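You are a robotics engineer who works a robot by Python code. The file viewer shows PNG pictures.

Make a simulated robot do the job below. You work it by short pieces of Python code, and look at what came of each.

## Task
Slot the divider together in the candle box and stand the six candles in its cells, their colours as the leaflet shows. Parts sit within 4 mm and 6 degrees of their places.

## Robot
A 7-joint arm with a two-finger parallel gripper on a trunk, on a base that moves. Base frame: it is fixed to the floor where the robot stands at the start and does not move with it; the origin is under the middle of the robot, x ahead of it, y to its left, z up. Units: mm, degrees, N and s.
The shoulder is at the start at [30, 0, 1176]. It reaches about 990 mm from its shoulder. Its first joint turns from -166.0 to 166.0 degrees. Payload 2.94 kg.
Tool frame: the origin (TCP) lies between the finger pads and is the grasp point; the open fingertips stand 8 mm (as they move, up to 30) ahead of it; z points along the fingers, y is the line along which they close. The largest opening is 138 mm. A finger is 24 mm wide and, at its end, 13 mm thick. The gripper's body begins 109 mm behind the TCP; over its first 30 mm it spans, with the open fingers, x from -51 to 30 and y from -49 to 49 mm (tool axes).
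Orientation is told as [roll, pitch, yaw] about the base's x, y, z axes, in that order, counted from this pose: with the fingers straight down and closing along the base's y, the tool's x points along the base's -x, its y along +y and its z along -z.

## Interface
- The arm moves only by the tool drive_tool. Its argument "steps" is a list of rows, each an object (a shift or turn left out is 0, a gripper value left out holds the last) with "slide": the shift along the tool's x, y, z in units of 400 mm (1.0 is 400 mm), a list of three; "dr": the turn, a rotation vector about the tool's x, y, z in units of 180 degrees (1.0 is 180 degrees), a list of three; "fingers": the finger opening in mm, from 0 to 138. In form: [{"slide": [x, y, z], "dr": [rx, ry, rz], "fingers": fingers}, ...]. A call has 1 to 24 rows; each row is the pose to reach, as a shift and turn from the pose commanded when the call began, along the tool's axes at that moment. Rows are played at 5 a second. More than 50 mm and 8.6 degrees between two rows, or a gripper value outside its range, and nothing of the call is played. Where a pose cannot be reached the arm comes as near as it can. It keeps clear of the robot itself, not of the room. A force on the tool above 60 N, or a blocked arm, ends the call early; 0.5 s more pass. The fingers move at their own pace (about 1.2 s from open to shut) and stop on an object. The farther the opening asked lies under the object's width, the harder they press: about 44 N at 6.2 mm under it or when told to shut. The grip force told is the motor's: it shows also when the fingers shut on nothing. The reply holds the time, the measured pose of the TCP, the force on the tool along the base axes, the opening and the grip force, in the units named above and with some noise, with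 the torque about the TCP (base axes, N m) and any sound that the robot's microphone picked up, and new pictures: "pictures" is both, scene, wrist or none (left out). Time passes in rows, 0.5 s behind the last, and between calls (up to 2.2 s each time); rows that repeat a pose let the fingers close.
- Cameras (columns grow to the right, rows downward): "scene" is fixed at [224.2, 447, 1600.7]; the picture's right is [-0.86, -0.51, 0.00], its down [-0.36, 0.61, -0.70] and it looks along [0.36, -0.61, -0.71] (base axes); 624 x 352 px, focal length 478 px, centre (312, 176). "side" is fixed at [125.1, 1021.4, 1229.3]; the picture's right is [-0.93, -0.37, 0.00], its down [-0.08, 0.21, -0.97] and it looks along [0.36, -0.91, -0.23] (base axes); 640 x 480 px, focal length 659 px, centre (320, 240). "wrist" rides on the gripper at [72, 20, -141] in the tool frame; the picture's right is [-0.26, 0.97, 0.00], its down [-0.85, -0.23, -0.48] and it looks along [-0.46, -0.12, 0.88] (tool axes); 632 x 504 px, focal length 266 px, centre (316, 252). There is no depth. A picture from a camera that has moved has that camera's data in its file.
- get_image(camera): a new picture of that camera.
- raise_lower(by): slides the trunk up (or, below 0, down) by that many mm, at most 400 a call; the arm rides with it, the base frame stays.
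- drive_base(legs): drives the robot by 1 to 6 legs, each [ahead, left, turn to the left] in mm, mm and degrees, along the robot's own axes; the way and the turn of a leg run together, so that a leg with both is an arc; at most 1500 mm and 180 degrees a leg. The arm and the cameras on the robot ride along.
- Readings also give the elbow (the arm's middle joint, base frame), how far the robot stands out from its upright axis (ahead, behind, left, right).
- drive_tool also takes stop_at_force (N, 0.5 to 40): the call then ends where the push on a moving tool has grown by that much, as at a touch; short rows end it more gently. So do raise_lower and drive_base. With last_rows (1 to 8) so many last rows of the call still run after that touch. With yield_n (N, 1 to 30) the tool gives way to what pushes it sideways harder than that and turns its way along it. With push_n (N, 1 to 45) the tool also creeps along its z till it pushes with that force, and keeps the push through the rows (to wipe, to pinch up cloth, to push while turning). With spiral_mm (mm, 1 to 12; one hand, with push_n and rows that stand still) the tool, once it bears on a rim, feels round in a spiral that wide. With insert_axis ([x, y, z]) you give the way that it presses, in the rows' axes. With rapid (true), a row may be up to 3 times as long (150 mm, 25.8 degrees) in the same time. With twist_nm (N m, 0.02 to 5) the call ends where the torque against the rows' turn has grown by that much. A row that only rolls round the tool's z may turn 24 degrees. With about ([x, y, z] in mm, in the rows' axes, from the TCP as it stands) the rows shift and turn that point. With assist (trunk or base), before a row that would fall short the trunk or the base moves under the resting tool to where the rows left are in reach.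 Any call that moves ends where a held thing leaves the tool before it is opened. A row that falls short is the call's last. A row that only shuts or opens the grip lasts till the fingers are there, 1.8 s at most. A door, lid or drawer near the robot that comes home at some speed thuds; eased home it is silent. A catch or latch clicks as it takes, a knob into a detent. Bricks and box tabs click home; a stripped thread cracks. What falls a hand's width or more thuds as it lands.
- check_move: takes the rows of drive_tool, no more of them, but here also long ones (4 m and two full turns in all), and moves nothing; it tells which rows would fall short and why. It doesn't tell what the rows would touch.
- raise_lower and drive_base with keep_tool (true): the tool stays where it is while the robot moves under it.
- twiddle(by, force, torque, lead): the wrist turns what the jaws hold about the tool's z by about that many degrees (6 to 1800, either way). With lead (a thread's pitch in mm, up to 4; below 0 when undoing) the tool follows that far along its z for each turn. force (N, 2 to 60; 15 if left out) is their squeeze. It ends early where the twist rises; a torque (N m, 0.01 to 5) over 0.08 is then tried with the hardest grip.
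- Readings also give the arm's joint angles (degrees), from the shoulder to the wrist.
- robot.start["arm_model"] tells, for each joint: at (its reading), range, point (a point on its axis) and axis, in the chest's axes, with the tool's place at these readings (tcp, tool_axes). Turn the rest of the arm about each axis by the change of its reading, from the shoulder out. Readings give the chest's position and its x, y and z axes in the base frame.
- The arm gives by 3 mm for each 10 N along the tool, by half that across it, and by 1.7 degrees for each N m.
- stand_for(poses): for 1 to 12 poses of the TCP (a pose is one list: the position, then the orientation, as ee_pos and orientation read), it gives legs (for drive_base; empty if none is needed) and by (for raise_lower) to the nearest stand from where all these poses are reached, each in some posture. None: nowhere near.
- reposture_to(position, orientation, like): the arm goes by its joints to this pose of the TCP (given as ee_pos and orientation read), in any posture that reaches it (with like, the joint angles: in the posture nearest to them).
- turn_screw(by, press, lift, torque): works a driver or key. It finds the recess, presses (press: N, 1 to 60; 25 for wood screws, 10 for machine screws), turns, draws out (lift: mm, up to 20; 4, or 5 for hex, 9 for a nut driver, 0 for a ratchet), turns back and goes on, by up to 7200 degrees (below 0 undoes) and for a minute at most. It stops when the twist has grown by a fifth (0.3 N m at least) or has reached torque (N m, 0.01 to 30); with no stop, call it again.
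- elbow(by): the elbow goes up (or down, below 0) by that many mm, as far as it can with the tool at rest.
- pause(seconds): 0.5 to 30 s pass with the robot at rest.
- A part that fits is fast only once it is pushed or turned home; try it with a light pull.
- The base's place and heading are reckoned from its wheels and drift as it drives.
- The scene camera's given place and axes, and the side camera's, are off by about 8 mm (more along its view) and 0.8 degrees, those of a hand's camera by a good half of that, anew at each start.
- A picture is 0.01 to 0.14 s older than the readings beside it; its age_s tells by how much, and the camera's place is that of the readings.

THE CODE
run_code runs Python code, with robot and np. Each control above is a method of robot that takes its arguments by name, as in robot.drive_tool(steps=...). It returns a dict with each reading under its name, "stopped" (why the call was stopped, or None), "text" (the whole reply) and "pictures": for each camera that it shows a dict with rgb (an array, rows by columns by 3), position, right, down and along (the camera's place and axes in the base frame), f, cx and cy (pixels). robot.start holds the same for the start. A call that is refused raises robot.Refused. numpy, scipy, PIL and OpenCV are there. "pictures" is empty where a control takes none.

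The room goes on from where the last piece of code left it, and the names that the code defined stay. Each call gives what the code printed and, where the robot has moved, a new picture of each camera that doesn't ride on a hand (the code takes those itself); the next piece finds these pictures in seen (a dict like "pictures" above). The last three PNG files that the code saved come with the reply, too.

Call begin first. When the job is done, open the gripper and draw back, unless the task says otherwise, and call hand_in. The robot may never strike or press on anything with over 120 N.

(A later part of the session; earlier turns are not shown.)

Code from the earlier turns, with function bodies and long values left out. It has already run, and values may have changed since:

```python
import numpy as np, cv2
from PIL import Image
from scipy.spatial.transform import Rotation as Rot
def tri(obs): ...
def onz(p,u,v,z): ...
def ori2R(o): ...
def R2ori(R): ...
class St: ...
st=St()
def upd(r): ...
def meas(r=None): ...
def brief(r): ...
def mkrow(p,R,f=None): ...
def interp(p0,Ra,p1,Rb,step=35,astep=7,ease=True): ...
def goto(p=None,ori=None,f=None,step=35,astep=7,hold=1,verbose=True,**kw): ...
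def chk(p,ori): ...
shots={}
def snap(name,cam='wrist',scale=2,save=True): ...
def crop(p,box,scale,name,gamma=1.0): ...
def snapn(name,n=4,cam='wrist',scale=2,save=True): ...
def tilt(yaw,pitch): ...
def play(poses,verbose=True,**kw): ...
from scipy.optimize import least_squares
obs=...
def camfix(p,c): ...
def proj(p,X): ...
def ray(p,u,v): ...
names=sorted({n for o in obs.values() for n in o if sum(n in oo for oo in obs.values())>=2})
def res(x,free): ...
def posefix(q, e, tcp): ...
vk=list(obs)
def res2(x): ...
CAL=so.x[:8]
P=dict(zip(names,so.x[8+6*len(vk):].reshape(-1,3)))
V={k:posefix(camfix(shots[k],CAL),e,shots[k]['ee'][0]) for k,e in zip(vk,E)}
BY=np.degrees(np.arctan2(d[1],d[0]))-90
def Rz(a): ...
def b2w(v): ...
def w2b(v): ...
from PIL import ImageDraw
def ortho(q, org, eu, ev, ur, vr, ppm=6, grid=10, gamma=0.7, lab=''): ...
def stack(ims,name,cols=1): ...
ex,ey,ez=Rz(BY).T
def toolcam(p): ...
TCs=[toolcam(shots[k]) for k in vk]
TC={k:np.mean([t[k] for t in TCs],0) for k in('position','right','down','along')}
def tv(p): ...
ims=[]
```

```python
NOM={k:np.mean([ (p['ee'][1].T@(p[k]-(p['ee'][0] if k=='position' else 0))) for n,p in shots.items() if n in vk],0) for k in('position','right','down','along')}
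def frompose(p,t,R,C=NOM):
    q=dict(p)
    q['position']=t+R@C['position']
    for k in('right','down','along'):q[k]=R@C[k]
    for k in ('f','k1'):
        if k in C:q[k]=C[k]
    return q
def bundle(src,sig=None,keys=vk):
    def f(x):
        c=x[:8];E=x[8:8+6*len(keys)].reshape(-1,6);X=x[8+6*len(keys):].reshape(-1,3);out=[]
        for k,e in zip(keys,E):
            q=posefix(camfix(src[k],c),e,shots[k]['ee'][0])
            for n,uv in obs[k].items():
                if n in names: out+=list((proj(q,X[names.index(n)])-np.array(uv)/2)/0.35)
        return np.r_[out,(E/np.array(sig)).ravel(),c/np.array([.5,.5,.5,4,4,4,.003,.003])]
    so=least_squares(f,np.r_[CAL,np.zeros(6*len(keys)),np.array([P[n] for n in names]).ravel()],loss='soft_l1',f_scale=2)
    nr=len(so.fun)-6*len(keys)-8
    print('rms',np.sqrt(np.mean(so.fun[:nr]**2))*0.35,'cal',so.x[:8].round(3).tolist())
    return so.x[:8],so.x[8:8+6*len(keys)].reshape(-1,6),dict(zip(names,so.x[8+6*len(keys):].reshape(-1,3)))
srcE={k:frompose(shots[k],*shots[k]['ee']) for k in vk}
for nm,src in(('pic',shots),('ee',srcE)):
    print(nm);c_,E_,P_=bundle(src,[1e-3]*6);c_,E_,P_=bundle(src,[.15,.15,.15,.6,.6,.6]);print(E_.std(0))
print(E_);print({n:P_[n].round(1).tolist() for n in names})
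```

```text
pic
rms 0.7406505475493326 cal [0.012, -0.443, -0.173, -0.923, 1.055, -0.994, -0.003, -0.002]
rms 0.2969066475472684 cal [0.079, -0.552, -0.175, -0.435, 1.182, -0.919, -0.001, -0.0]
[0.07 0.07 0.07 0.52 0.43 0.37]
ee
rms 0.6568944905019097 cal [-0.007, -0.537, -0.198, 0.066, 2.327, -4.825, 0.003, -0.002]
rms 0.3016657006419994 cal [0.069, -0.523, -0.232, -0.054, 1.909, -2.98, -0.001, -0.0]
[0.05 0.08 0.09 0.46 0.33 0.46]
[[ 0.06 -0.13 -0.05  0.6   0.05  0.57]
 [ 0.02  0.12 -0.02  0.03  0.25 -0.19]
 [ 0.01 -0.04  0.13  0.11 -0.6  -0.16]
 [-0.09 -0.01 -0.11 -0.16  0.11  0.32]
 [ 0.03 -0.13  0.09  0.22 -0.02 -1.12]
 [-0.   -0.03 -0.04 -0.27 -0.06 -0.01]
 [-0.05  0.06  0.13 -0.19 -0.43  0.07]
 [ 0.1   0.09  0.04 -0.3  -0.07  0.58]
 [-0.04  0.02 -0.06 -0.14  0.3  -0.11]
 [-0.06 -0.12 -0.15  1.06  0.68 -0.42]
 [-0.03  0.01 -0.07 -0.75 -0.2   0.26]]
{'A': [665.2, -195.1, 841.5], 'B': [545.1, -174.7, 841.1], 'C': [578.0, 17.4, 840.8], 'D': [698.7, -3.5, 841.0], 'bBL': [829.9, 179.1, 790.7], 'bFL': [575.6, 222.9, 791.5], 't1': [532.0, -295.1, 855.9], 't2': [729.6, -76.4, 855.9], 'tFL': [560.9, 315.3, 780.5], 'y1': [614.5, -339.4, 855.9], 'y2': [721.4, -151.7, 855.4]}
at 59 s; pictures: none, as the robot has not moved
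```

```python
k8=vk[:8]
srcC={k:frompose(shots[k],*shots[k]['cmd']) for k in k8}
def mix(qs):
    q=dict(qs[0])
    for k in('position','right','down','along'):q[k]=np.mean([a[k] for a in qs],0)
    return q
srcM={k:mix([shots[k],srcE[k]]) for k in vk}
srcM3={k:mix([shots[k],srcE[k],srcC[k]]) for k in k8}
for nm,src in(('pic',shots),('ee',srcE),('cmd',srcC),('mix',srcM),('mix3',srcM3)):
    print(nm);c_,E_,P_=bundle(src,[1e-3]*6,k8);c_,E_,P_=bundle(src,[.15,.15,.15,.6,.6,.6],k8);print(E_.std(0))
```

```text
pic
rms 0.6479425739428397 cal [0.021, -0.437, -0.084, -0.878, 0.828, -0.942, -0.001, -0.002]
rms 0.28926326391598484 cal [0.067, -0.598, -0.092, -0.103, 0.387, 0.36, -0.001, -0.0]
[0.06 0.08 0.07 0.43 0.34 0.45]
ee
rms 0.5203206809277264 cal [-0.032, -0.552, -0.171, 0.154, 0.522, -1.866, 0.005, -0.003]
rms 0.2900255641768209 cal [0.093, -0.61, -0.176, 0.352, 0.319, 0.277, -0.0, -0.0]
[0.06 0.08 0.08 0.2  0.18 0.48]
cmd
rms 0.556379798000294 cal [0.129, -0.363, -0.356, -0.922, 1.804, 0.96, -0.007, -0.003]
rms 0.28698351832395996 cal [0.028, -0.518, -0.309, -0.152, 0.973, 0.612, -0.001, -0.001]
[0.1  0.05 0.12 0.27 0.23 0.3 ]
mix
rms 0.5167551244982662 cal [-0.002, -0.496, -0.116, -0.363, 0.931, -1.801, 0.002, -0.002]
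rms 0.2879020043687681 cal [0.079, -0.604, -0.133, 0.126, 0.367, 0.274, -0.001, -0.0]
[0.05 0.08 0.07 0.27 0.17 0.44]
mix3
rms 0.45937090061673175 cal [0.03, -0.456, -0.202, -0.543, 0.828, -0.282, -0.001, -0.003]
rms 0.28654384934775223 cal [0.063, -0.574, -0.192, 0.025, 0.572, 0.39, -0.001, -0.001]
[0.06 0.06 0.08 0.21 0.16 0.33]
at 59 s; pictures: none, as the robot has not moved
```

```python
CAL,E,P=bundle(srcM,[.1,.1,.1,.35,.35,.45])
V={k:posefix(camfix(srcM[k],CAL),e,shots[k]['ee'][0]) for k,e in zip(vk,E)}
BC=(P['A']+P['B']+P['C']+P['D'])/4
d=(P['C']-P['B'])+(P['D']-P['A']);BY=np.degrees(np.arctan2(d[1],d[0]))-90
ex,ey,ez=Rz(BY).T
print(BC,BY,{n:w2b(P[n]).round(1).tolist() for n in names})
TC=camfix(dict(NOM,f=265.5,cx=316.,cy=252.),CAL);print(TC)
def cam(p):
    if isinstance(p,str):p=shots[p]
    return camfix(mix([p,frompose(p,*p['ee'])]),CAL)
def tcp_of(q):
    Mq=np.stack([q['right'],q['down'],q['along']],1);Mt=np.stack([TC['right'],TC['down'],TC['along']],1)
    R=Mq@Mt.T;return q['position']-R@TC['position'],R
ims=[]
for sg in(-1,1):
    ims.append(ortho(tv(shots['g138']),[0,sg*69,0],[1,0,0],[0,0,-1],(-25,25),(-20,40),ppm=8,gamma=0.5,lab='y %d'%sg))
for g in ('g50','g24','g0'):
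    ims.append(ortho(tv(shots[g]),[11.5,0,0],[0,1,0],[0,0,-1],(-42,42),(-40,30),ppm=7,gamma=0.5,lab=g))
stack(ims,'o1',3)
stack([ortho(V[k],b2w([0,0,837]),-ey,ex,(-270,-140),(-80,120),ppm=4.5,lab=k) for k in('c1','c2','c3')],'o2',3)
```

```text
rms 0.3108545482324881 cal [0.055, -0.528, -0.189, -0.302, 1.528, -2.2, -0.001, -0.001]
[621.12 -89.15 840.55] -9.875173263011732 {'A': [60.9, -97.1, 840.9], 'B': [-60.9, -97.4, 840.5], 'C': [-61.2, 97.2, 840.3], 'D': [61.2, 97.3, 840.4], 'bBL': [159.3, 299.4, 790.0], 'bFL': [-98.7, 299.2, 790.9], 't1': [-53.1, -218.0, 855.5], 't2': [104.0, 30.8, 855.3], 'tFL': [-129.0, 387.9, 779.7], 'y1': [35.6, -247.7, 855.3], 'y2': [108.7, -44.8, 854.7]}
{'position': array([  72.65,   19.14, -144.1 ]), 'right': array([-0.26,  0.96,  0.01]), 'down': array([-0.85, -0.23, -0.48]), 'along': array([-0.46, -0.13,  0.88]), 'f': np.float64(265.2684993304014), 'cx': 316.0, 'cy': 252.0, 'k1': np.float64(-0.0006990149165742014)}
at 59 s; pictures: o1.png, o2.png
```

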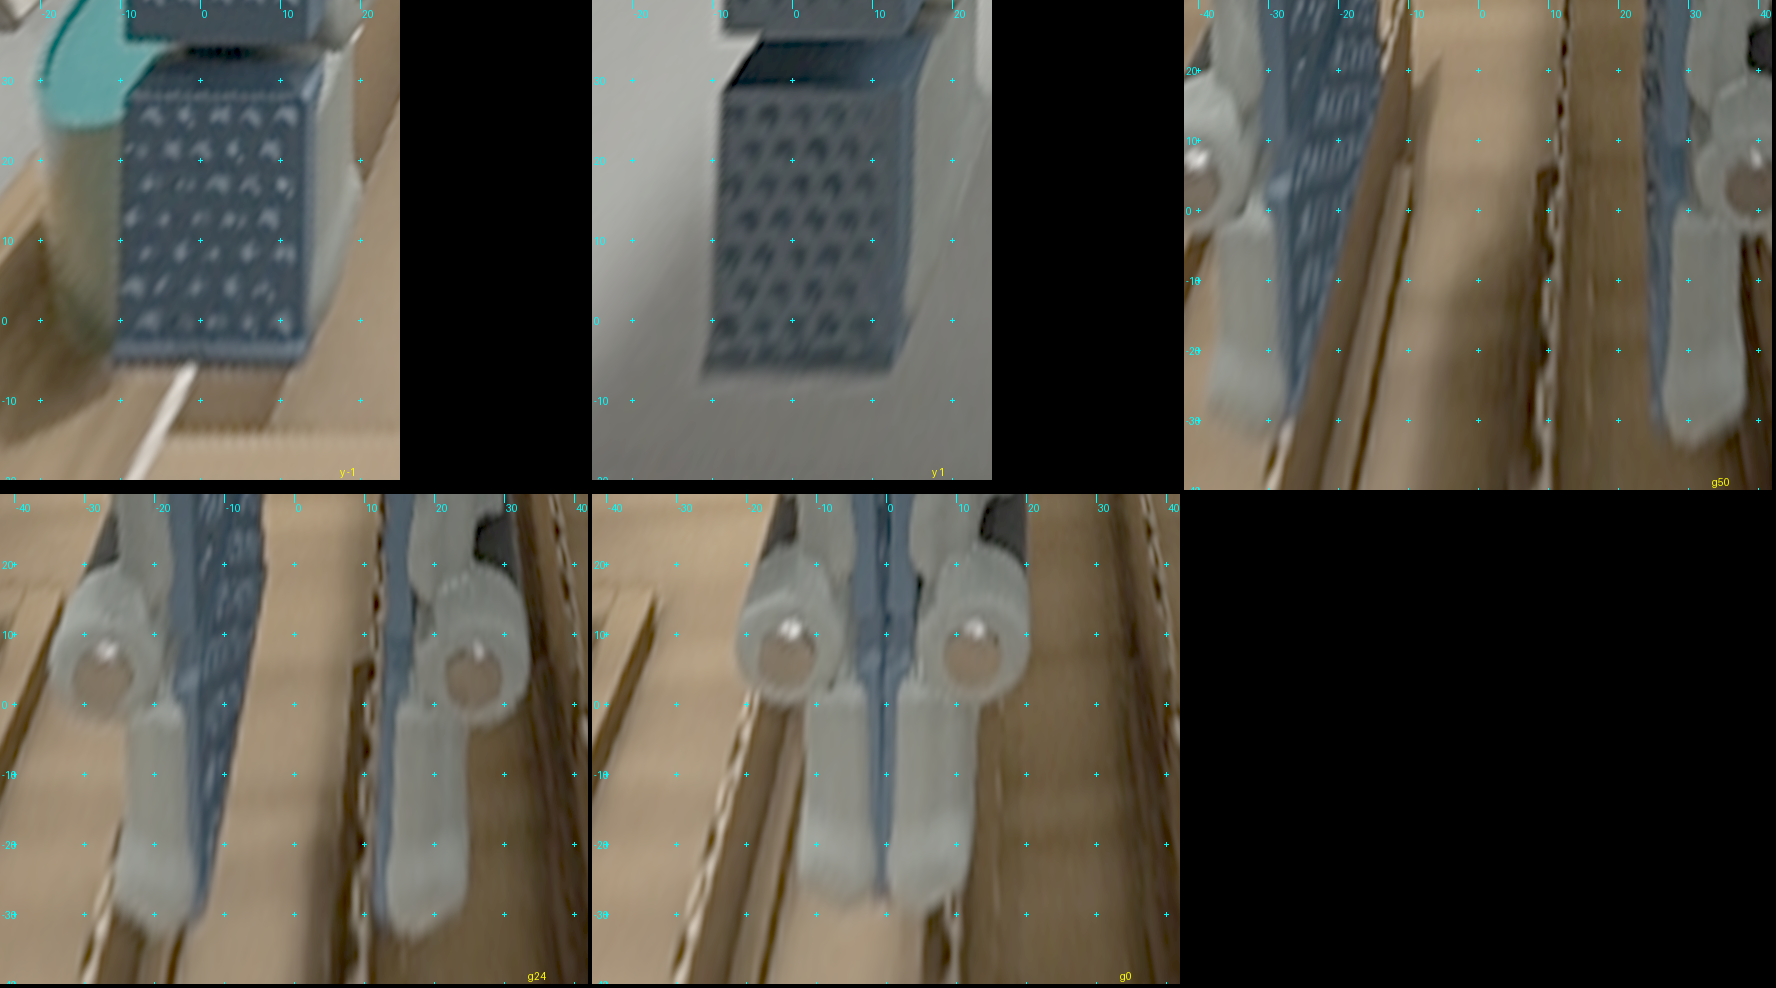

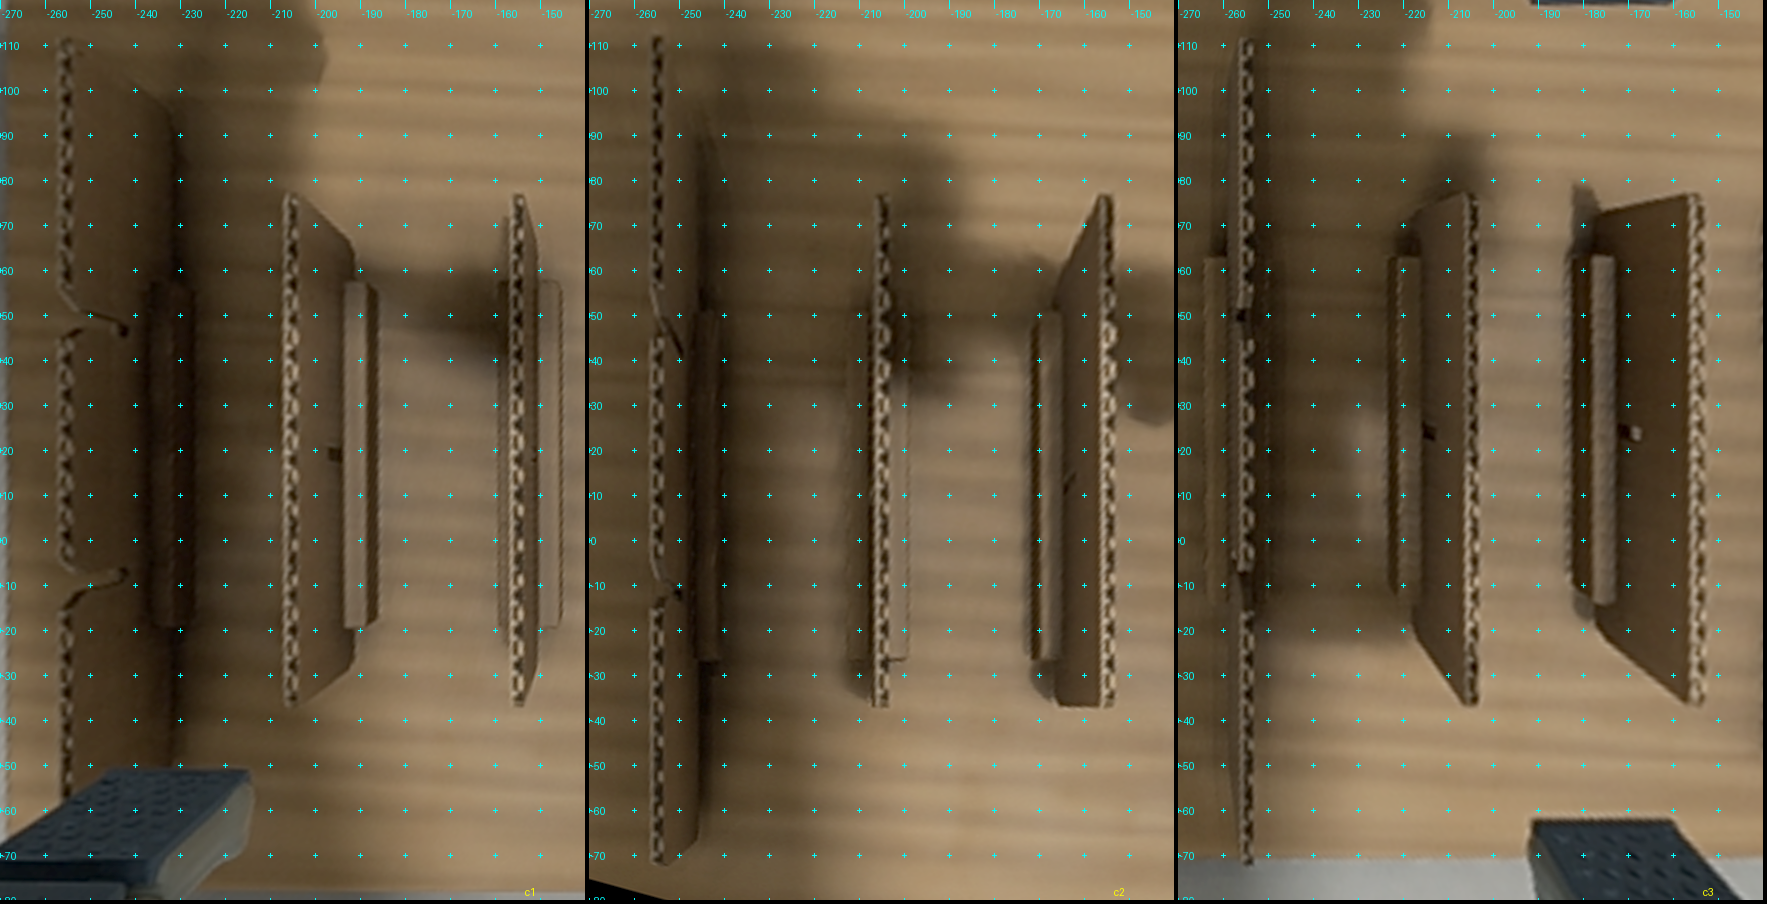

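```python
from scipy.ndimage import map_coordinates, gaussian_filter
ZT=840.5
def edge_meas(q,X,N,img,rng=2.5,thr=6):
    # X world pts, N world normal (toward bright side); returns measured uv & image normal & ok
    uv=proj(q,X);T=np.cross(N,[0,0,1.]) if False else None
    return uv
def rim_samples():
    S=[]
    for sx in(-1,1):
        for y in np.arange(-84,85,3.): S.append(([sx*58.15,y,ZT],[0,1,0],[sx,0,0]))
    for sy in(-1,1):
        for x in np.arange(-54,55,3.):
            if abs(x)>7:S.append(([x,sy*94.2,ZT],[1,0,0],[0,sy,0]))
    S=np.array(S,float);return b2w(S[:,0]),S[:,1]@Rz(BY).T,S[:,2]@Rz(BY).T
def find_edges(q,X,T,N,img,rng=3.0,thr=5):
    uv=proj(q,X);t=proj(q,X+T*0.5)-uv;t/=np.linalg.norm(t,axis=1)[:,None]
    n=np.stack([-t[:,1],t[:,0]],1);sg=np.sign(((proj(q,X+N*0.5)-uv)*n).sum(1));n*=sg[:,None]
    ss=np.arange(-rng-1,rng+1.01,0.125);prof=0
    for a in(-1.5,-.75,0,.75,1.5):
        c=uv[:,None]+n[:,None]*ss[None,:,None]+t[:,None]*a-0.5
        prof=prof+map_coordinates(img,[c[...,1],c[...,0]],order=3,mode='nearest')/5
    g=(prof[:,8:]-prof[:,:-8]);s2=ss[4:-4]
    i=g.argmax(1);gm=g.max(1)
    H,W=img.shape
    ok=(gm>thr)&(i>0)&(i<len(s2)-1)&(uv[:,0]>5)&(uv[:,0]<W-5)&(uv[:,1]>5)&(uv[:,1]<H-5)
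    return uv+n*s2[i][:,None],n,ok,gm
def fitrim(q,tcp=None,show=None,sig=[.15,.15,.3,1.,1.,.6],extra=None):
    if tcp is None: tcp=tcp_of(q)[0]
    X,T,N=rim_samples();img=q['rgb'][...,2].astype(float)
    e=np.zeros(6)
    for it,rng in enumerate((3,2,1.5)):
        q2=posefix(q,e,tcp);m,n,ok,gm=find_edges(q2,X,T,N,img,rng,thr=12)
        uv=proj(q2,X)
        # inside of the rim must be brown
        c=(m-n*2.5-0.5);col=np.stack([map_coordinates(q['rgb'][...,k].astype(float),[c[:,1],c[:,0]],order=1) for k in range(3)],1)
        ok&=(col[:,0]>col[:,2]*1.3)
        f=lambda e:np.r_[((proj(posefix(q,e,tcp),X[ok])-m[ok])*n[ok]).sum(1)/0.5,e/np.array(sig)]
        so=least_squares(f,e,loss='soft_l1',f_scale=0.7);e=so.x
    rr=so.fun[:-6]*0.5
    q2=posefix(q,e,tcp)
    if show:
        im=Image.fromarray(q['rgb']).resize((632*2,504*2),Image.LANCZOS);dr=ImageDraw.Draw(im)
        for u,v in m[ok]*2: dr.point([u,v],fill=(255,0,0))
        im.save(show+'.png')
    return q2,e,int(ok.sum()),float(np.median(abs(rr)))
for k in('b1','b2','b3','b4','d2','d3','c2'):
    q,e,n,m=fitrim(V[k]);print(k,e,n,round(m,2))
goto(b2w([20.2,255,885]),[0,0,BY],f=24,hold=6)
p=snapn('L0',n=2)
q=cam(p);t,R=tcp_of(q);print(w2b(t),R2ori(R))
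stack([ortho(q,b2w([0,0,837]),-ey,ex,(-290,-140),(-80,120),ppm=4.5)],'o1')
```

```text
b1 [ 0.02 -0.07 -0.    0.26  0.03 -1.38] 165 0.01
b2 [ 0.01 -0.03 -0.06 -0.   -0.49 -1.21] 178 0.01
b3 [ 0.02 -0.03  0.11 -0.32  0.17 -1.33] 160 0.12
b4 [ 0.    0.09 -0.15 -0.11  0.48 -1.23] 178 0.03
d2 [-0.02 -0.01 -0.16 -0.24 -0.06 -1.51] 121 0.0
d3 [ 0.04 -0.07 -0.03  0.73 -0.22 -0.85] 172 0.0
c2 [ 0.13 -0.03 -0.05  0.02 -1.06 -0.83] 119 0.0
t 61.4 pos [683.5, 156.9, 885.9] ori [-0.1, -0.2, -10.1] F [0.2, -0.2, 0.4] M [0.03, 0.01, 0.03] gap 23.8 gf 0.1 stop None
   >> mean force: [0.14, 0.3, -0.06]
   >> joints allow a turn about the tool's z of: [170.0, -210.0]
[ 19.21 252.97 886.03] [ -0.12  -0.2  -10.07]
at 61 s; pictures: scene, side, L0.png, o1.png
```

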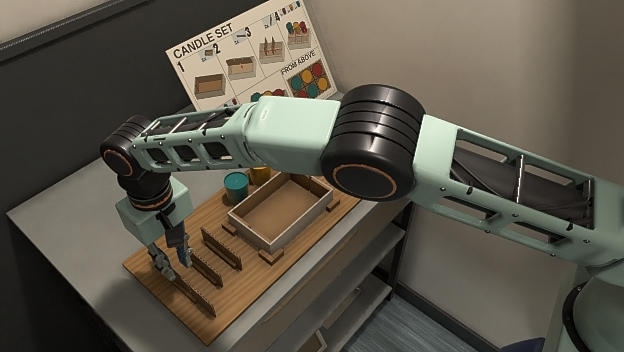

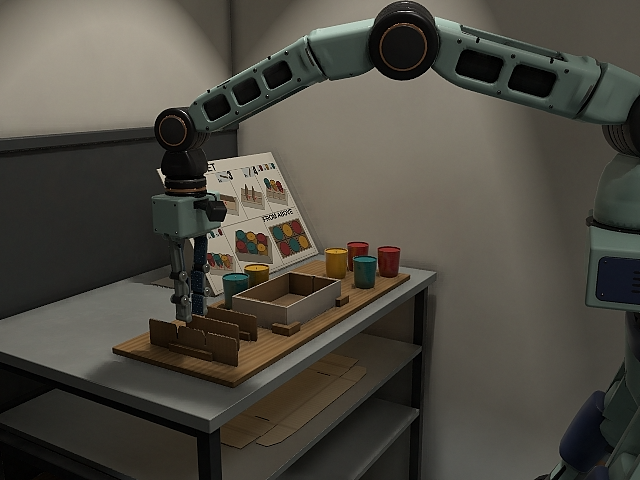

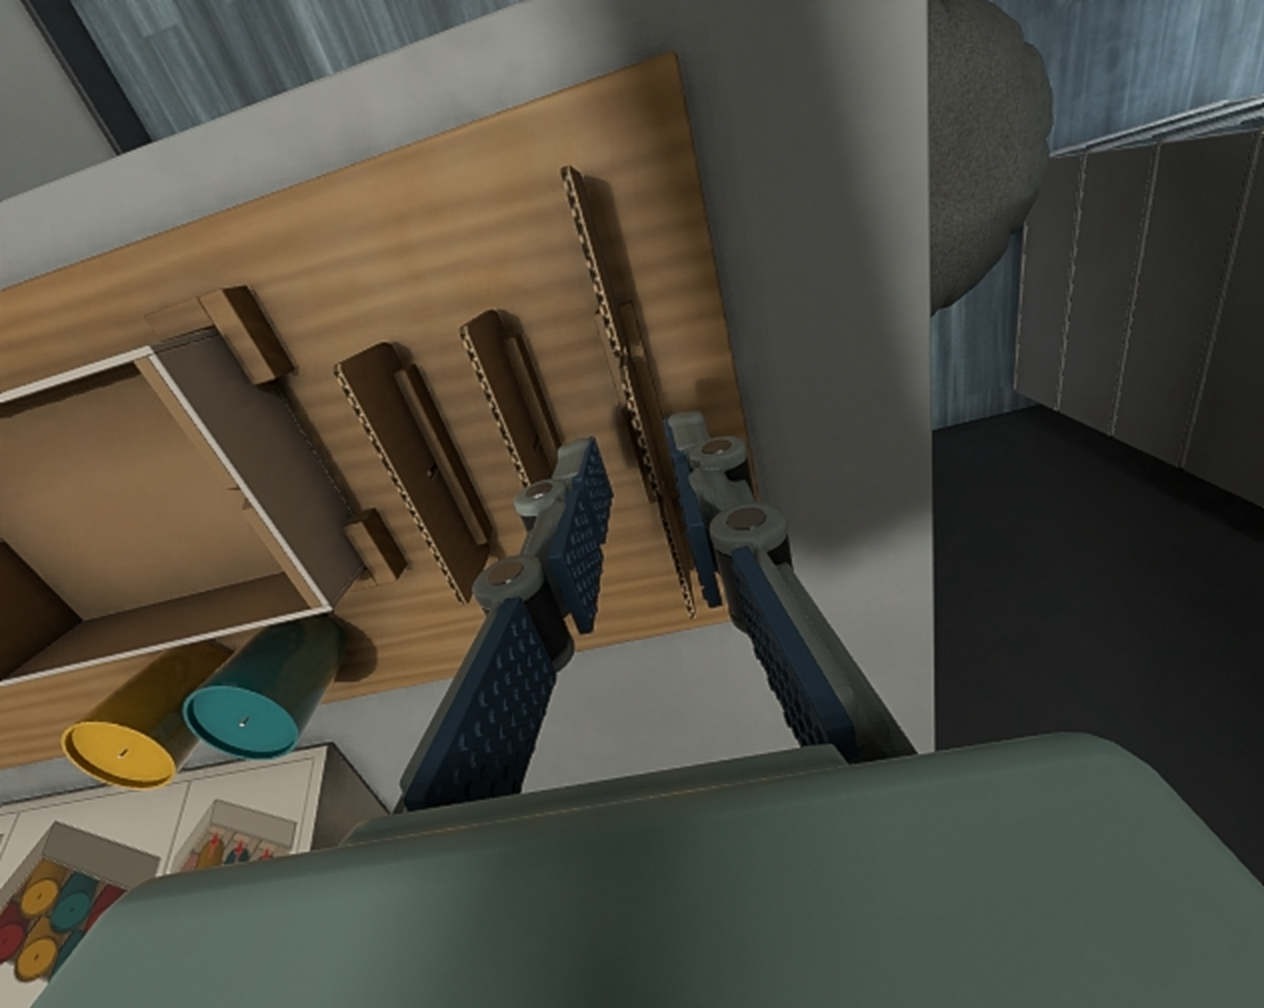

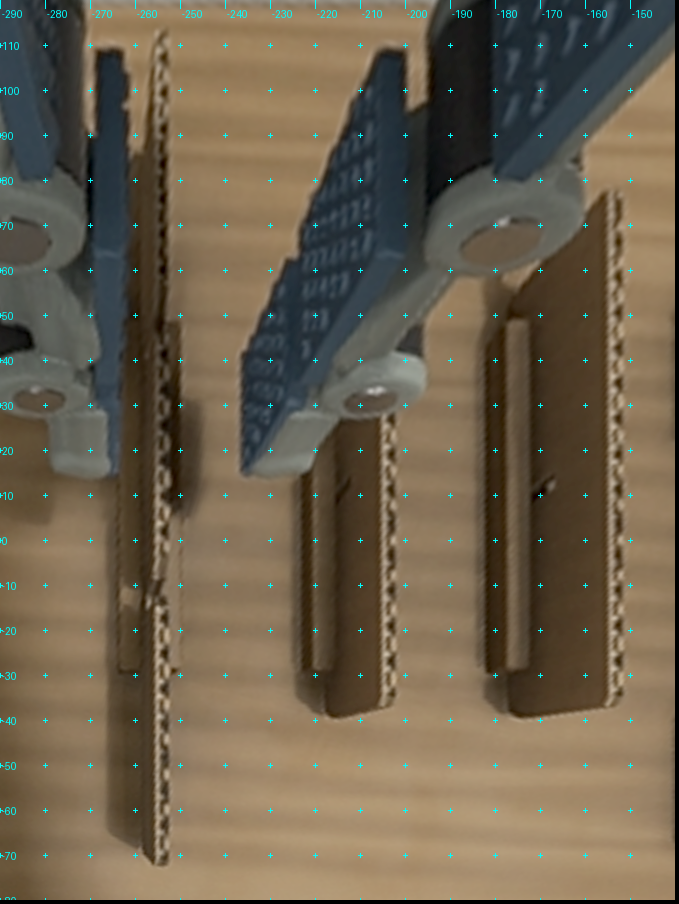

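```python
q,e,n,m=fitrim(V['b2'])
X,T,N=rim_samples();mm,nn,ok,gm=find_edges(q,X,T,N,q['rgb'][...,2].astype(float),1.5,12)
print(((proj(q,X)-mm)*nn).sum(1)[::3],gm[::10])
r=goto(b2w([20.2,255.3,848]),[0,0,BY],step=8,hold=2,stop_at_force=6)
p=snapn('L1',n=2,save=False)
q=cam(p);t,R=tcp_of(q);print(w2b(t),R2ori(R))
stack([ortho(tv(p),[0,0,st.cp[2]-837],[0,-1,0],[-1,0,0],(-30,30),(-100,100),ppm=5)],'o1')
crop(p,(200,20,460,400),3,'o2',0.7)
```

```text
[ 0.    0.13  0.    0.12  0.    0.12  0.    0.    0.12  0.    0.25  0.    0.    0.    0.    0.    0.   -0.12 -0.13  0.25  0.    0.    0.    0.
  0.    0.    0.12  0.    0.12  0.12  0.13  0.13  0.12  0.    0.   -0.12  0.   -0.13  0.   -0.12 -0.12  0.   -0.12  0.    0.    0.    0.    0.
 -0.13 -0.12 -0.12  0.   -0.13  0.    0.    0.    0.    0.   -0.12  0.13] [100.12  97.36  97.27  49.95  87.82  43.68  90.85  90.51  29.39  30.52  32.29  38.47  59.01  53.31  55.82  35.23  33.22  45.82]
t 63.6 pos [683.1, 158.0, 847.4] ori [-0.1, -0.2, -10.1] F [-0.7, -0.7, -0.6] M [-0.02, 0.01, 0.0] gap 23.8 gf 0.1 stop None
   >> mean force: [-0.03, -0.02, 0.21]
   >> joints allow a turn about the tool's z of: [170.0, -210.0]
[ 18.49 253.85 847.75] [ -0.11  -0.21 -10.06]
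at 64 s; pictures: scene, side, o1.png, o2.png
```

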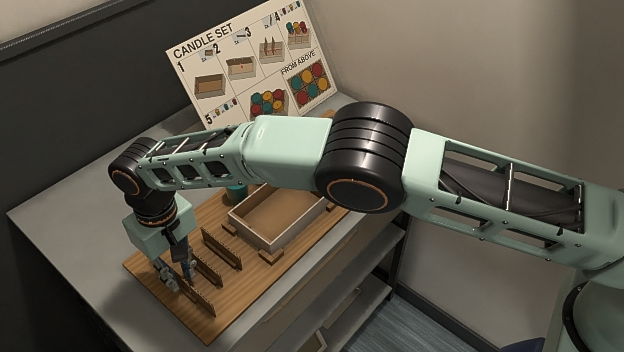

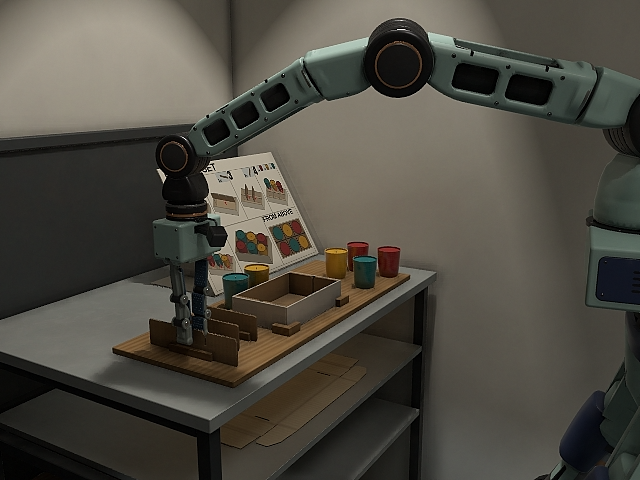

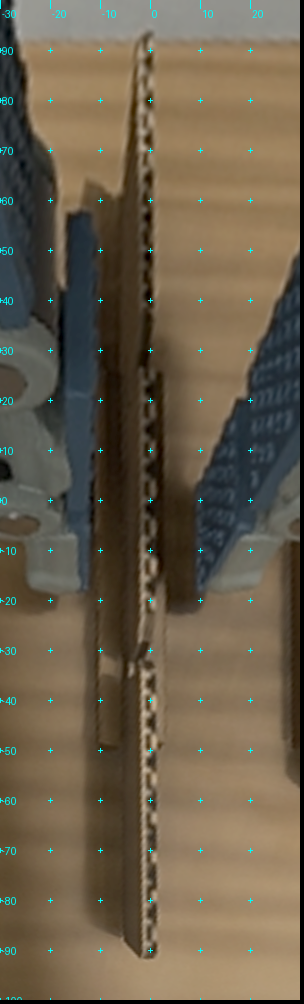

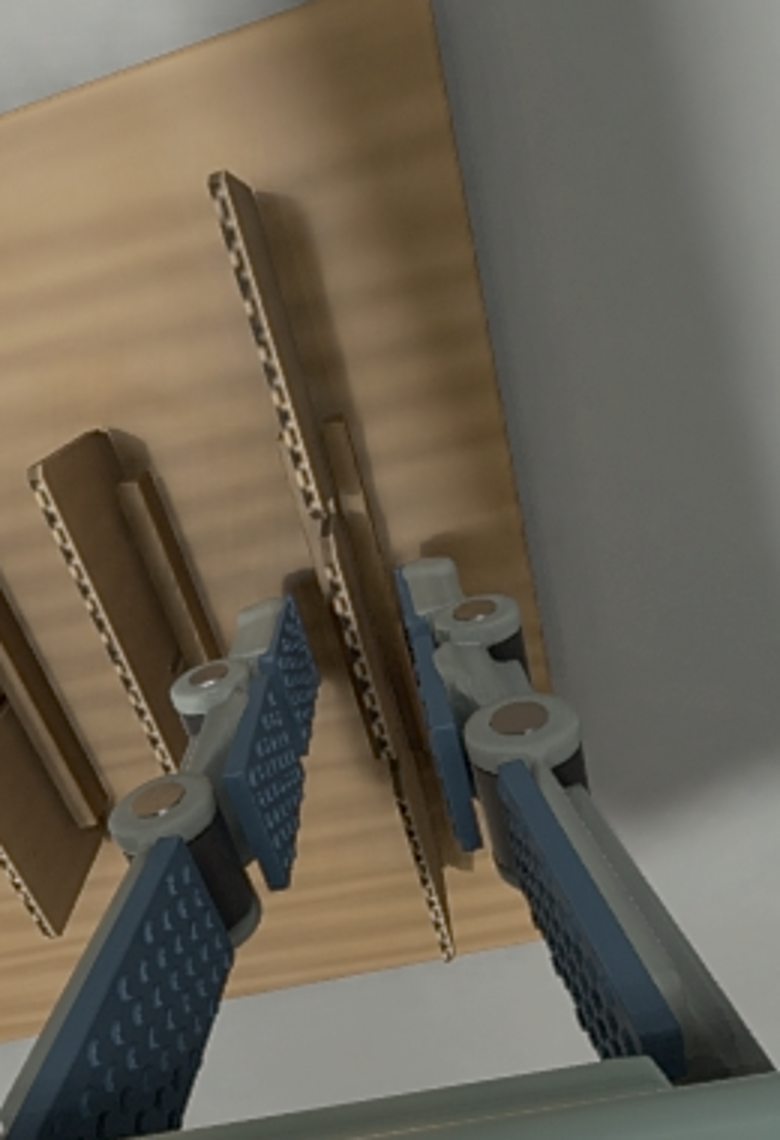

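```python
goto(b2w([20.5,255.9,848]),[0,0,BY+0.2],hold=1)
r=goto(f=8,hold=3)
r=goto(f=0,hold=5)
p=snapn('L2',n=2,save=False)
r=goto(st.cp+[0,0,20],step=4,hold=1,stop_at_force=12)
if not r['stopped']:
    r=goto(st.cp+[0,0,70],step=20,hold=2)
p=snapn('L3',n=2,save=False)
stack([ortho(tv(shots[k]),[0,0,11],[0,-1,0],[-1,0,0],(-30,30),(-100,100),ppm=5) for k in('L2','L3')],'o1',2)
crop(p,(200,20,460,400),3,'o2',0.7)
```

```text
t 64.3 pos [684.8, 158.7, 847.4] ori [0.0, -0.1, -9.7] F [0.0, -0.1, 0.3] M [0.01, 0.03, -0.02] gap 23.8 gf 0.3 stop None
   >> joints allow a turn about the tool's z of: [170.0, -210.0]
t 65.5 pos [684.8, 158.8, 847.4] ori [0.0, -0.1, -9.7] F [-0.1, 0.4, -0.6] M [0.01, -0.01, -0.04] gap 7.8 gf 0.1 stop None
   >> mean force: [-0.13, 0.05, 0.0]
   >> joints allow a turn about the tool's z of: [170.0, -210.0]
t 67.3 pos [684.8, 158.8, 847.4] ori [0.0, -0.1, -9.7] F [-0.7, 0.0, -0.6] M [0.04, -0.02, -0.01] gap 2.9 gf 40.6 stop None
   >> mean force: [0.03, 0.02, 0.15]
   >> joints allow a turn about the tool's z of: [170.0, -210.0]
t 69.0 pos [684.5, 158.3, 867.8] ori [0.0, -0.1, -9.7] F [-0.3, -0.9, -0.2] M [-0.01, 0.01, -0.01] gap 2.9 gf 41.3 stop None
   >> joints allow a turn about the tool's z of: [170.0, -210.0]
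t 70.4 pos [683.9, 158.1, 937.1] ori [-0.1, -0.1, -9.7] F [0.7, -0.2, -0.2] M [0.02, -0.01, -0.01] gap 2.9 gf 40.2 stop None
   >> mean force: [-0.05, 0.24, 0.34]
   >> joints allow a turn about the tool's z of: [170.0, -210.0]
at 70 s; pictures: scene, side, o1.png, o2.png
```

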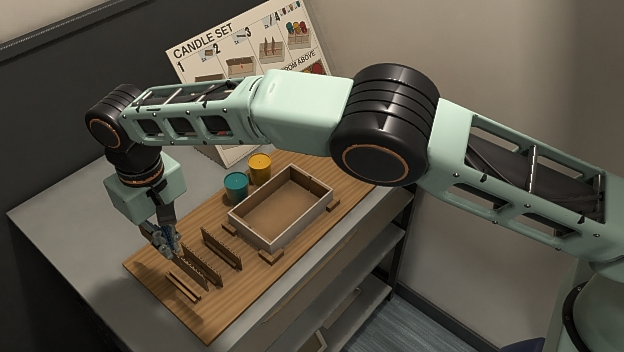

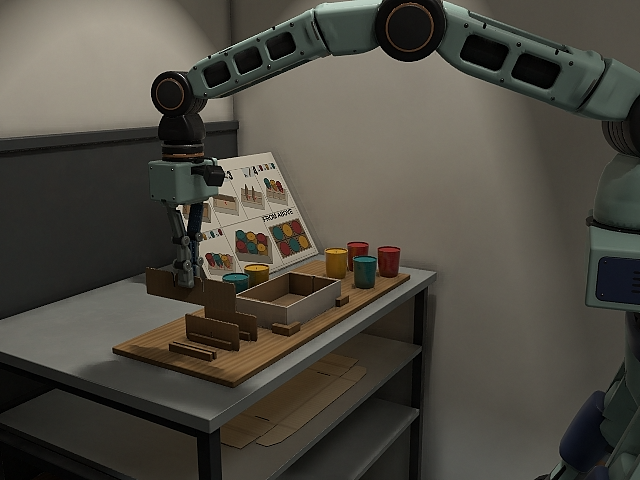

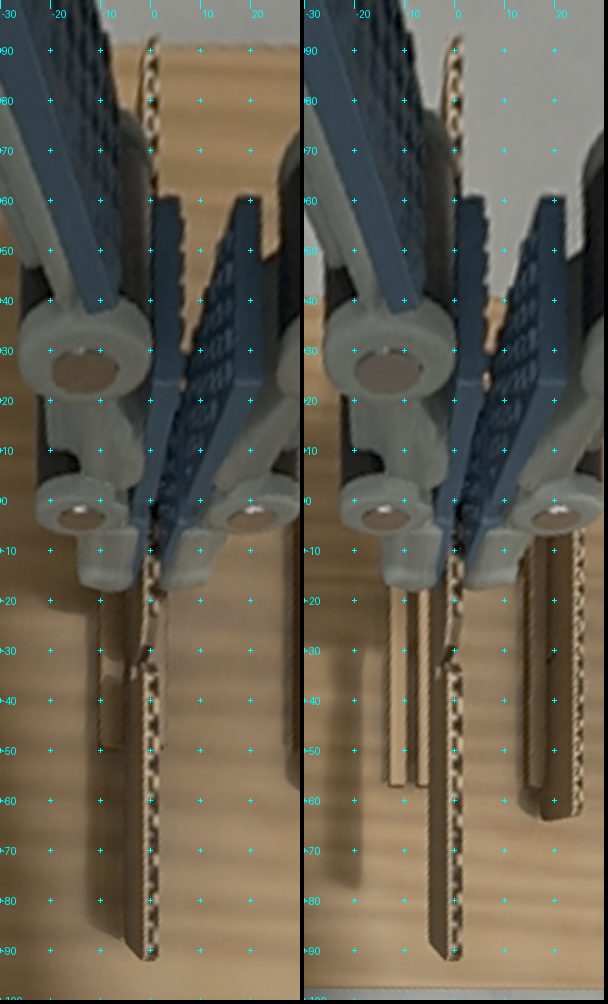

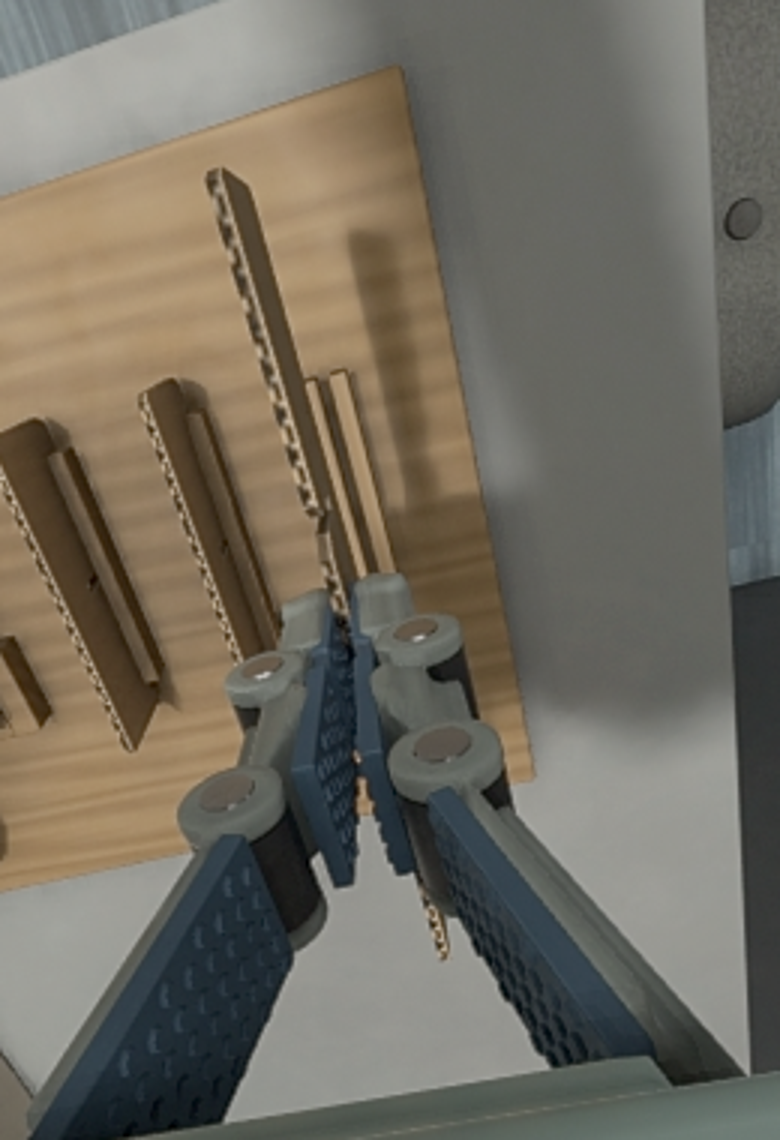

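```python
# refine the rim model jointly
data=[]
X,T,N=rim_samples();Xb=w2b(X)
for k in('a1','b1','b2','b3','b4','d1','d2','d3','c2','c3'):
    q0=cam(k);q,e,n_,m_=fitrim(V[k])
    m,n,ok,gm=find_edges(q,X,T,N,q['rgb'][...,2].astype(float),1.5,12)
    ok&=abs(((proj(q,X)-m)*n).sum(1))<0.5
    data.append((q0,tcp_of(q0)[0],ok,m,n))
def rimX(g):
    Y=Xb.copy();sx=abs(abs(Y[:,0])-58.15)<1e-3
    Y[sx,0]=np.sign(Y[sx,0])*g[0];Y[~sx,1]=np.sign(Y[~sx,1])*g[1];Y[:,2]=g[2]
    return b2w(Y@Rz(g[5]).T+[g[3],g[4],0])
def f(x):
    Xw=rimX(x[:6]);E=x[6:].reshape(-1,6);o=[]
    for (q0,t,ok,m,n),e in zip(data,E): o+=list(((proj(posefix(q0,e,t),Xw[ok])-m[ok])*n[ok]).sum(1)/0.4)
    return np.r_[o,(E/[.1,.1,.1,.4,.4,.45]).ravel()]
so=least_squares(f,np.r_[58.15,94.2,ZT,0,0,0,np.zeros(6*len(data))],loss='soft_l1')
print(so.x[:6],so.x[6:].reshape(-1,6).std(0))
G=so.x[:6]
goto(b2w([0,100,945]),[0,0,BY-45],verbose=False,hold=0)
goto(b2w([0,0,940]),[0,0,BY-90],verbose=False)
goto(b2w([0,0,906]),[0,0,BY-90],step=12,hold=2)
p=snapn('L4',n=2)
```

```text
[ 58.43  94.69 840.87  -0.01  -0.1    0.02] [0.21 0.04 0.07 0.3  0.41 0.64]
t 76.1 pos [618.9, -88.9, 905.6] ori [0.3, -0.1, -99.8] F [0.8, 0.1, 0.3] M [0.02, 0.0, -0.05] gap 2.9 gf 40.8 stop None
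   >> mean force: [0.03, 0.19, -0.49]
   >> joints allow a turn about the tool's z of: [110.0, -290.0]
at 76 s; pictures: scene, side, L4.png
```

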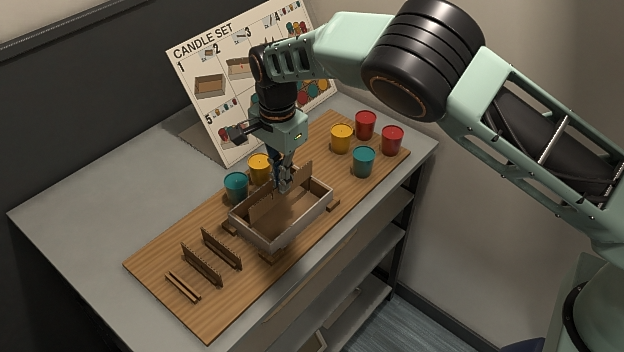

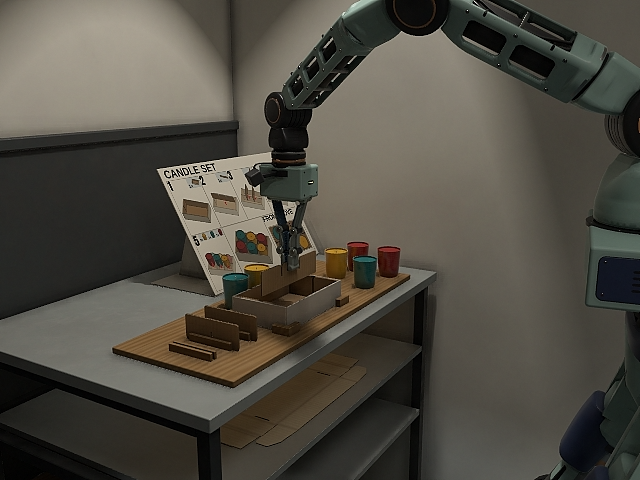

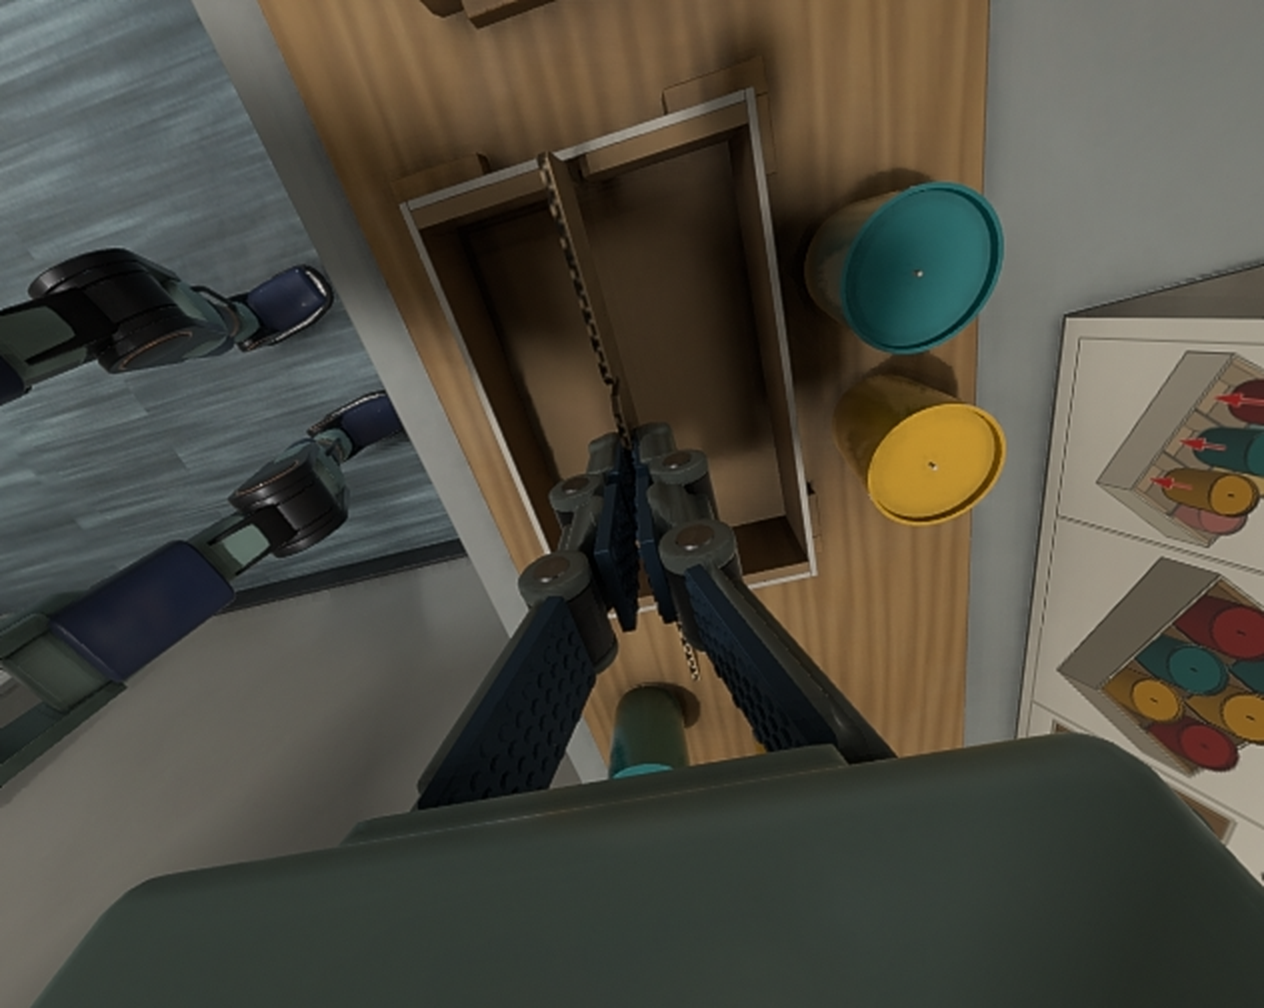

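```python
ZT=G[2]
def rim_samples():
    S=[]
    for sx in(-1,1):
        for y in np.arange(-84,85,3.): S.append(([sx*G[0],y,ZT],[0,1,0],[sx,0,0]))
    for sy in(-1,1):
        for x in np.arange(-54,55,3.):
            if abs(x)>7:S.append(([x,sy*G[1],ZT],[1,0,0],[0,sy,0]))
    S=np.array(S,float);return b2w(S[:,0]),S[:,1]@Rz(BY).T,S[:,2]@Rz(BY).T
def where(name,pts=None,n=2,save=False):
    p=snapn(name,n=n,save=save) if name not in shots else shots[name]
    q,e,k,m=fitrim(cam(p));t,R=tcp_of(q);V[name]=q
    o=R2ori(Rz(-BY)@R)
    print(name,'tcp(box)',w2b(t),'ori(box)',o,'| cmd',w2b(p['cmd'][0]),'| e',e,k,round(m,2))
    if pts is not None:
        for a in pts: print('    ',a,'->',w2b(t+R@np.array(a,float)))
    return t,R
LP=[[92.5,-0.2,54.5],[-93.2,-0.2,54.5],[92.5,-0.2,10.5],[-93.2,-0.2,10.5]]
t,R=where('L4',LP)
```

```text
L4 tcp(box) [ -2.55  -0.62 905.7 ] ori(box) [  0.31  -0.12 -89.96] | cmd [  0.   0. 906.] | e [-0.01 -0.01 -0.05 -0.05 -0.12  0.64] 150 0.01
     [92.5, -0.2, 54.5] -> [ -2.52  91.76 851.01]
     [-93.2, -0.2, 54.5] -> [ -2.4  -93.94 851.39]
     [92.5, -0.2, 10.5] -> [ -2.76  91.86 895.01]
     [-93.2, -0.2, 10.5] -> [ -2.64 -93.84 895.39]
at 76 s; pictures: none, as the robot has not moved
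```

```python
def nudge(db=(0,0,0),rot=(0,0,0),**kw):
    # shift in box axes; rot = rotvec (deg) in box axes
    R=Rot.from_rotvec(np.radians(Rz(BY)@np.array(rot,float))).as_matrix()@st.cR
    kw.setdefault('hold',2)
    return goto(st.cp+Rz(BY)@np.array(db,float),R,**kw)
nudge([2.4,1.1,-7])
t,R=where('L5',LP)
```

```text
t 76.8 pos [622.1, -89.7, 899.3] ori [0.4, -0.1, -99.7] F [-0.1, -0.5, 0.1] M [0.0, -0.02, -0.01] gap 2.9 gf 40.9 stop None
   >> mean force: [0.01, 0.17, 0.05]
   >> joints allow a turn about the tool's z of: [110.0, -290.0]
L5 tcp(box) [  0.08  -0.39 898.27] ori(box) [  0.39  -0.09 -89.98] | cmd [  2.4   1.1 899. ] | e [-0.02  0.   -0.1  -0.69  0.37 -0.33] 150 0.01
     [92.5, -0.2, 54.5] -> [  0.22  92.02 843.62]
     [-93.2, -0.2, 54.5] -> [  0.28 -93.68 843.92]
     [92.5, -0.2, 10.5] -> [ -0.08  92.09 887.62]
     [-93.2, -0.2, 10.5] -> [ -0.02 -93.61 887.92]
at 77 s; pictures: scene, side
```

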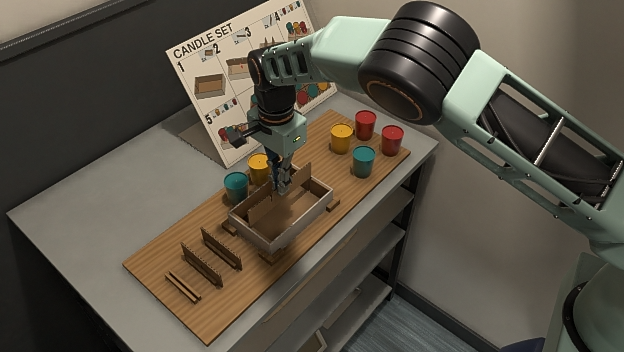

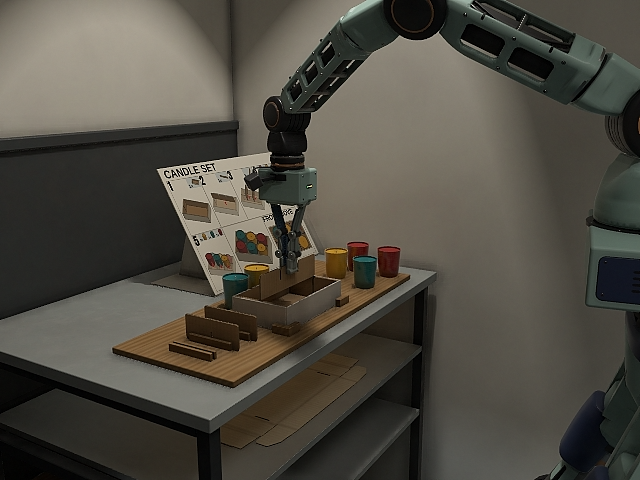

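```python
nudge([0,0.7,-2])
t,R=where('L6',LP)
r=nudge([0,0,-12],step=2,stop_at_force=5)
t,R=where('L7',LP,save=True)
```

```text
t 77.5 pos [621.6, -88.3, 897.4] ori [0.3, -0.1, -99.9] F [-0.5, -0.1, -0.9] M [0.03, 0.01, 0.02] gap 2.9 gf 40.9 stop None
   >> mean force: [0.81, -0.3, -0.3]
   >> joints allow a turn about the tool's z of: [110.0, -290.0]
L6 tcp(box) [  0.76   0.46 896.87] ori(box) [  0.34  -0.09 -89.95] | cmd [  2.4   1.8 897. ] | e [-0.08 -0.03  0.    0.26 -0.66  0.19] 147 0.01
     [92.5, -0.2, 54.5] -> [  0.81  92.87 842.22]
     [-93.2, -0.2, 54.5] -> [  0.96 -92.83 842.52]
     [92.5, -0.2, 10.5] -> [  0.54  92.94 886.22]
     [-93.2, -0.2, 10.5] -> [  0.7  -92.76 886.52]
t 79.5 pos [621.9, -87.9, 885.0] ori [0.3, -0.1, -99.9] F [0.0, -0.1, -0.1] M [0.01, -0.01, 0.0] gap 2.9 gf 40.4 stop None
   >> mean force: [0.14, 0.14, -0.48]
   >> joints allow a turn about the tool's z of: [110.0, -290.0]
L7 tcp(box) [  0.03   0.54 884.61] ori(box) [  0.35  -0.08 -89.99] | cmd [  2.4   1.8 885. ] | e [-0.01 -0.03 -0.04 -0.7   0.08 -0.46] 147 0.12
     [92.5, -0.2, 54.5] -> [  0.15  92.96 829.98]
     [-93.2, -0.2, 54.5] -> [  0.17 -92.74 830.25]
     [92.5, -0.2, 10.5] -> [ -0.11  93.03 873.98]
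     [-93.2, -0.2, 10.5] -> [ -0.09 -92.67 874.25]
at 80 s; pictures: scene, side, L7.png
```

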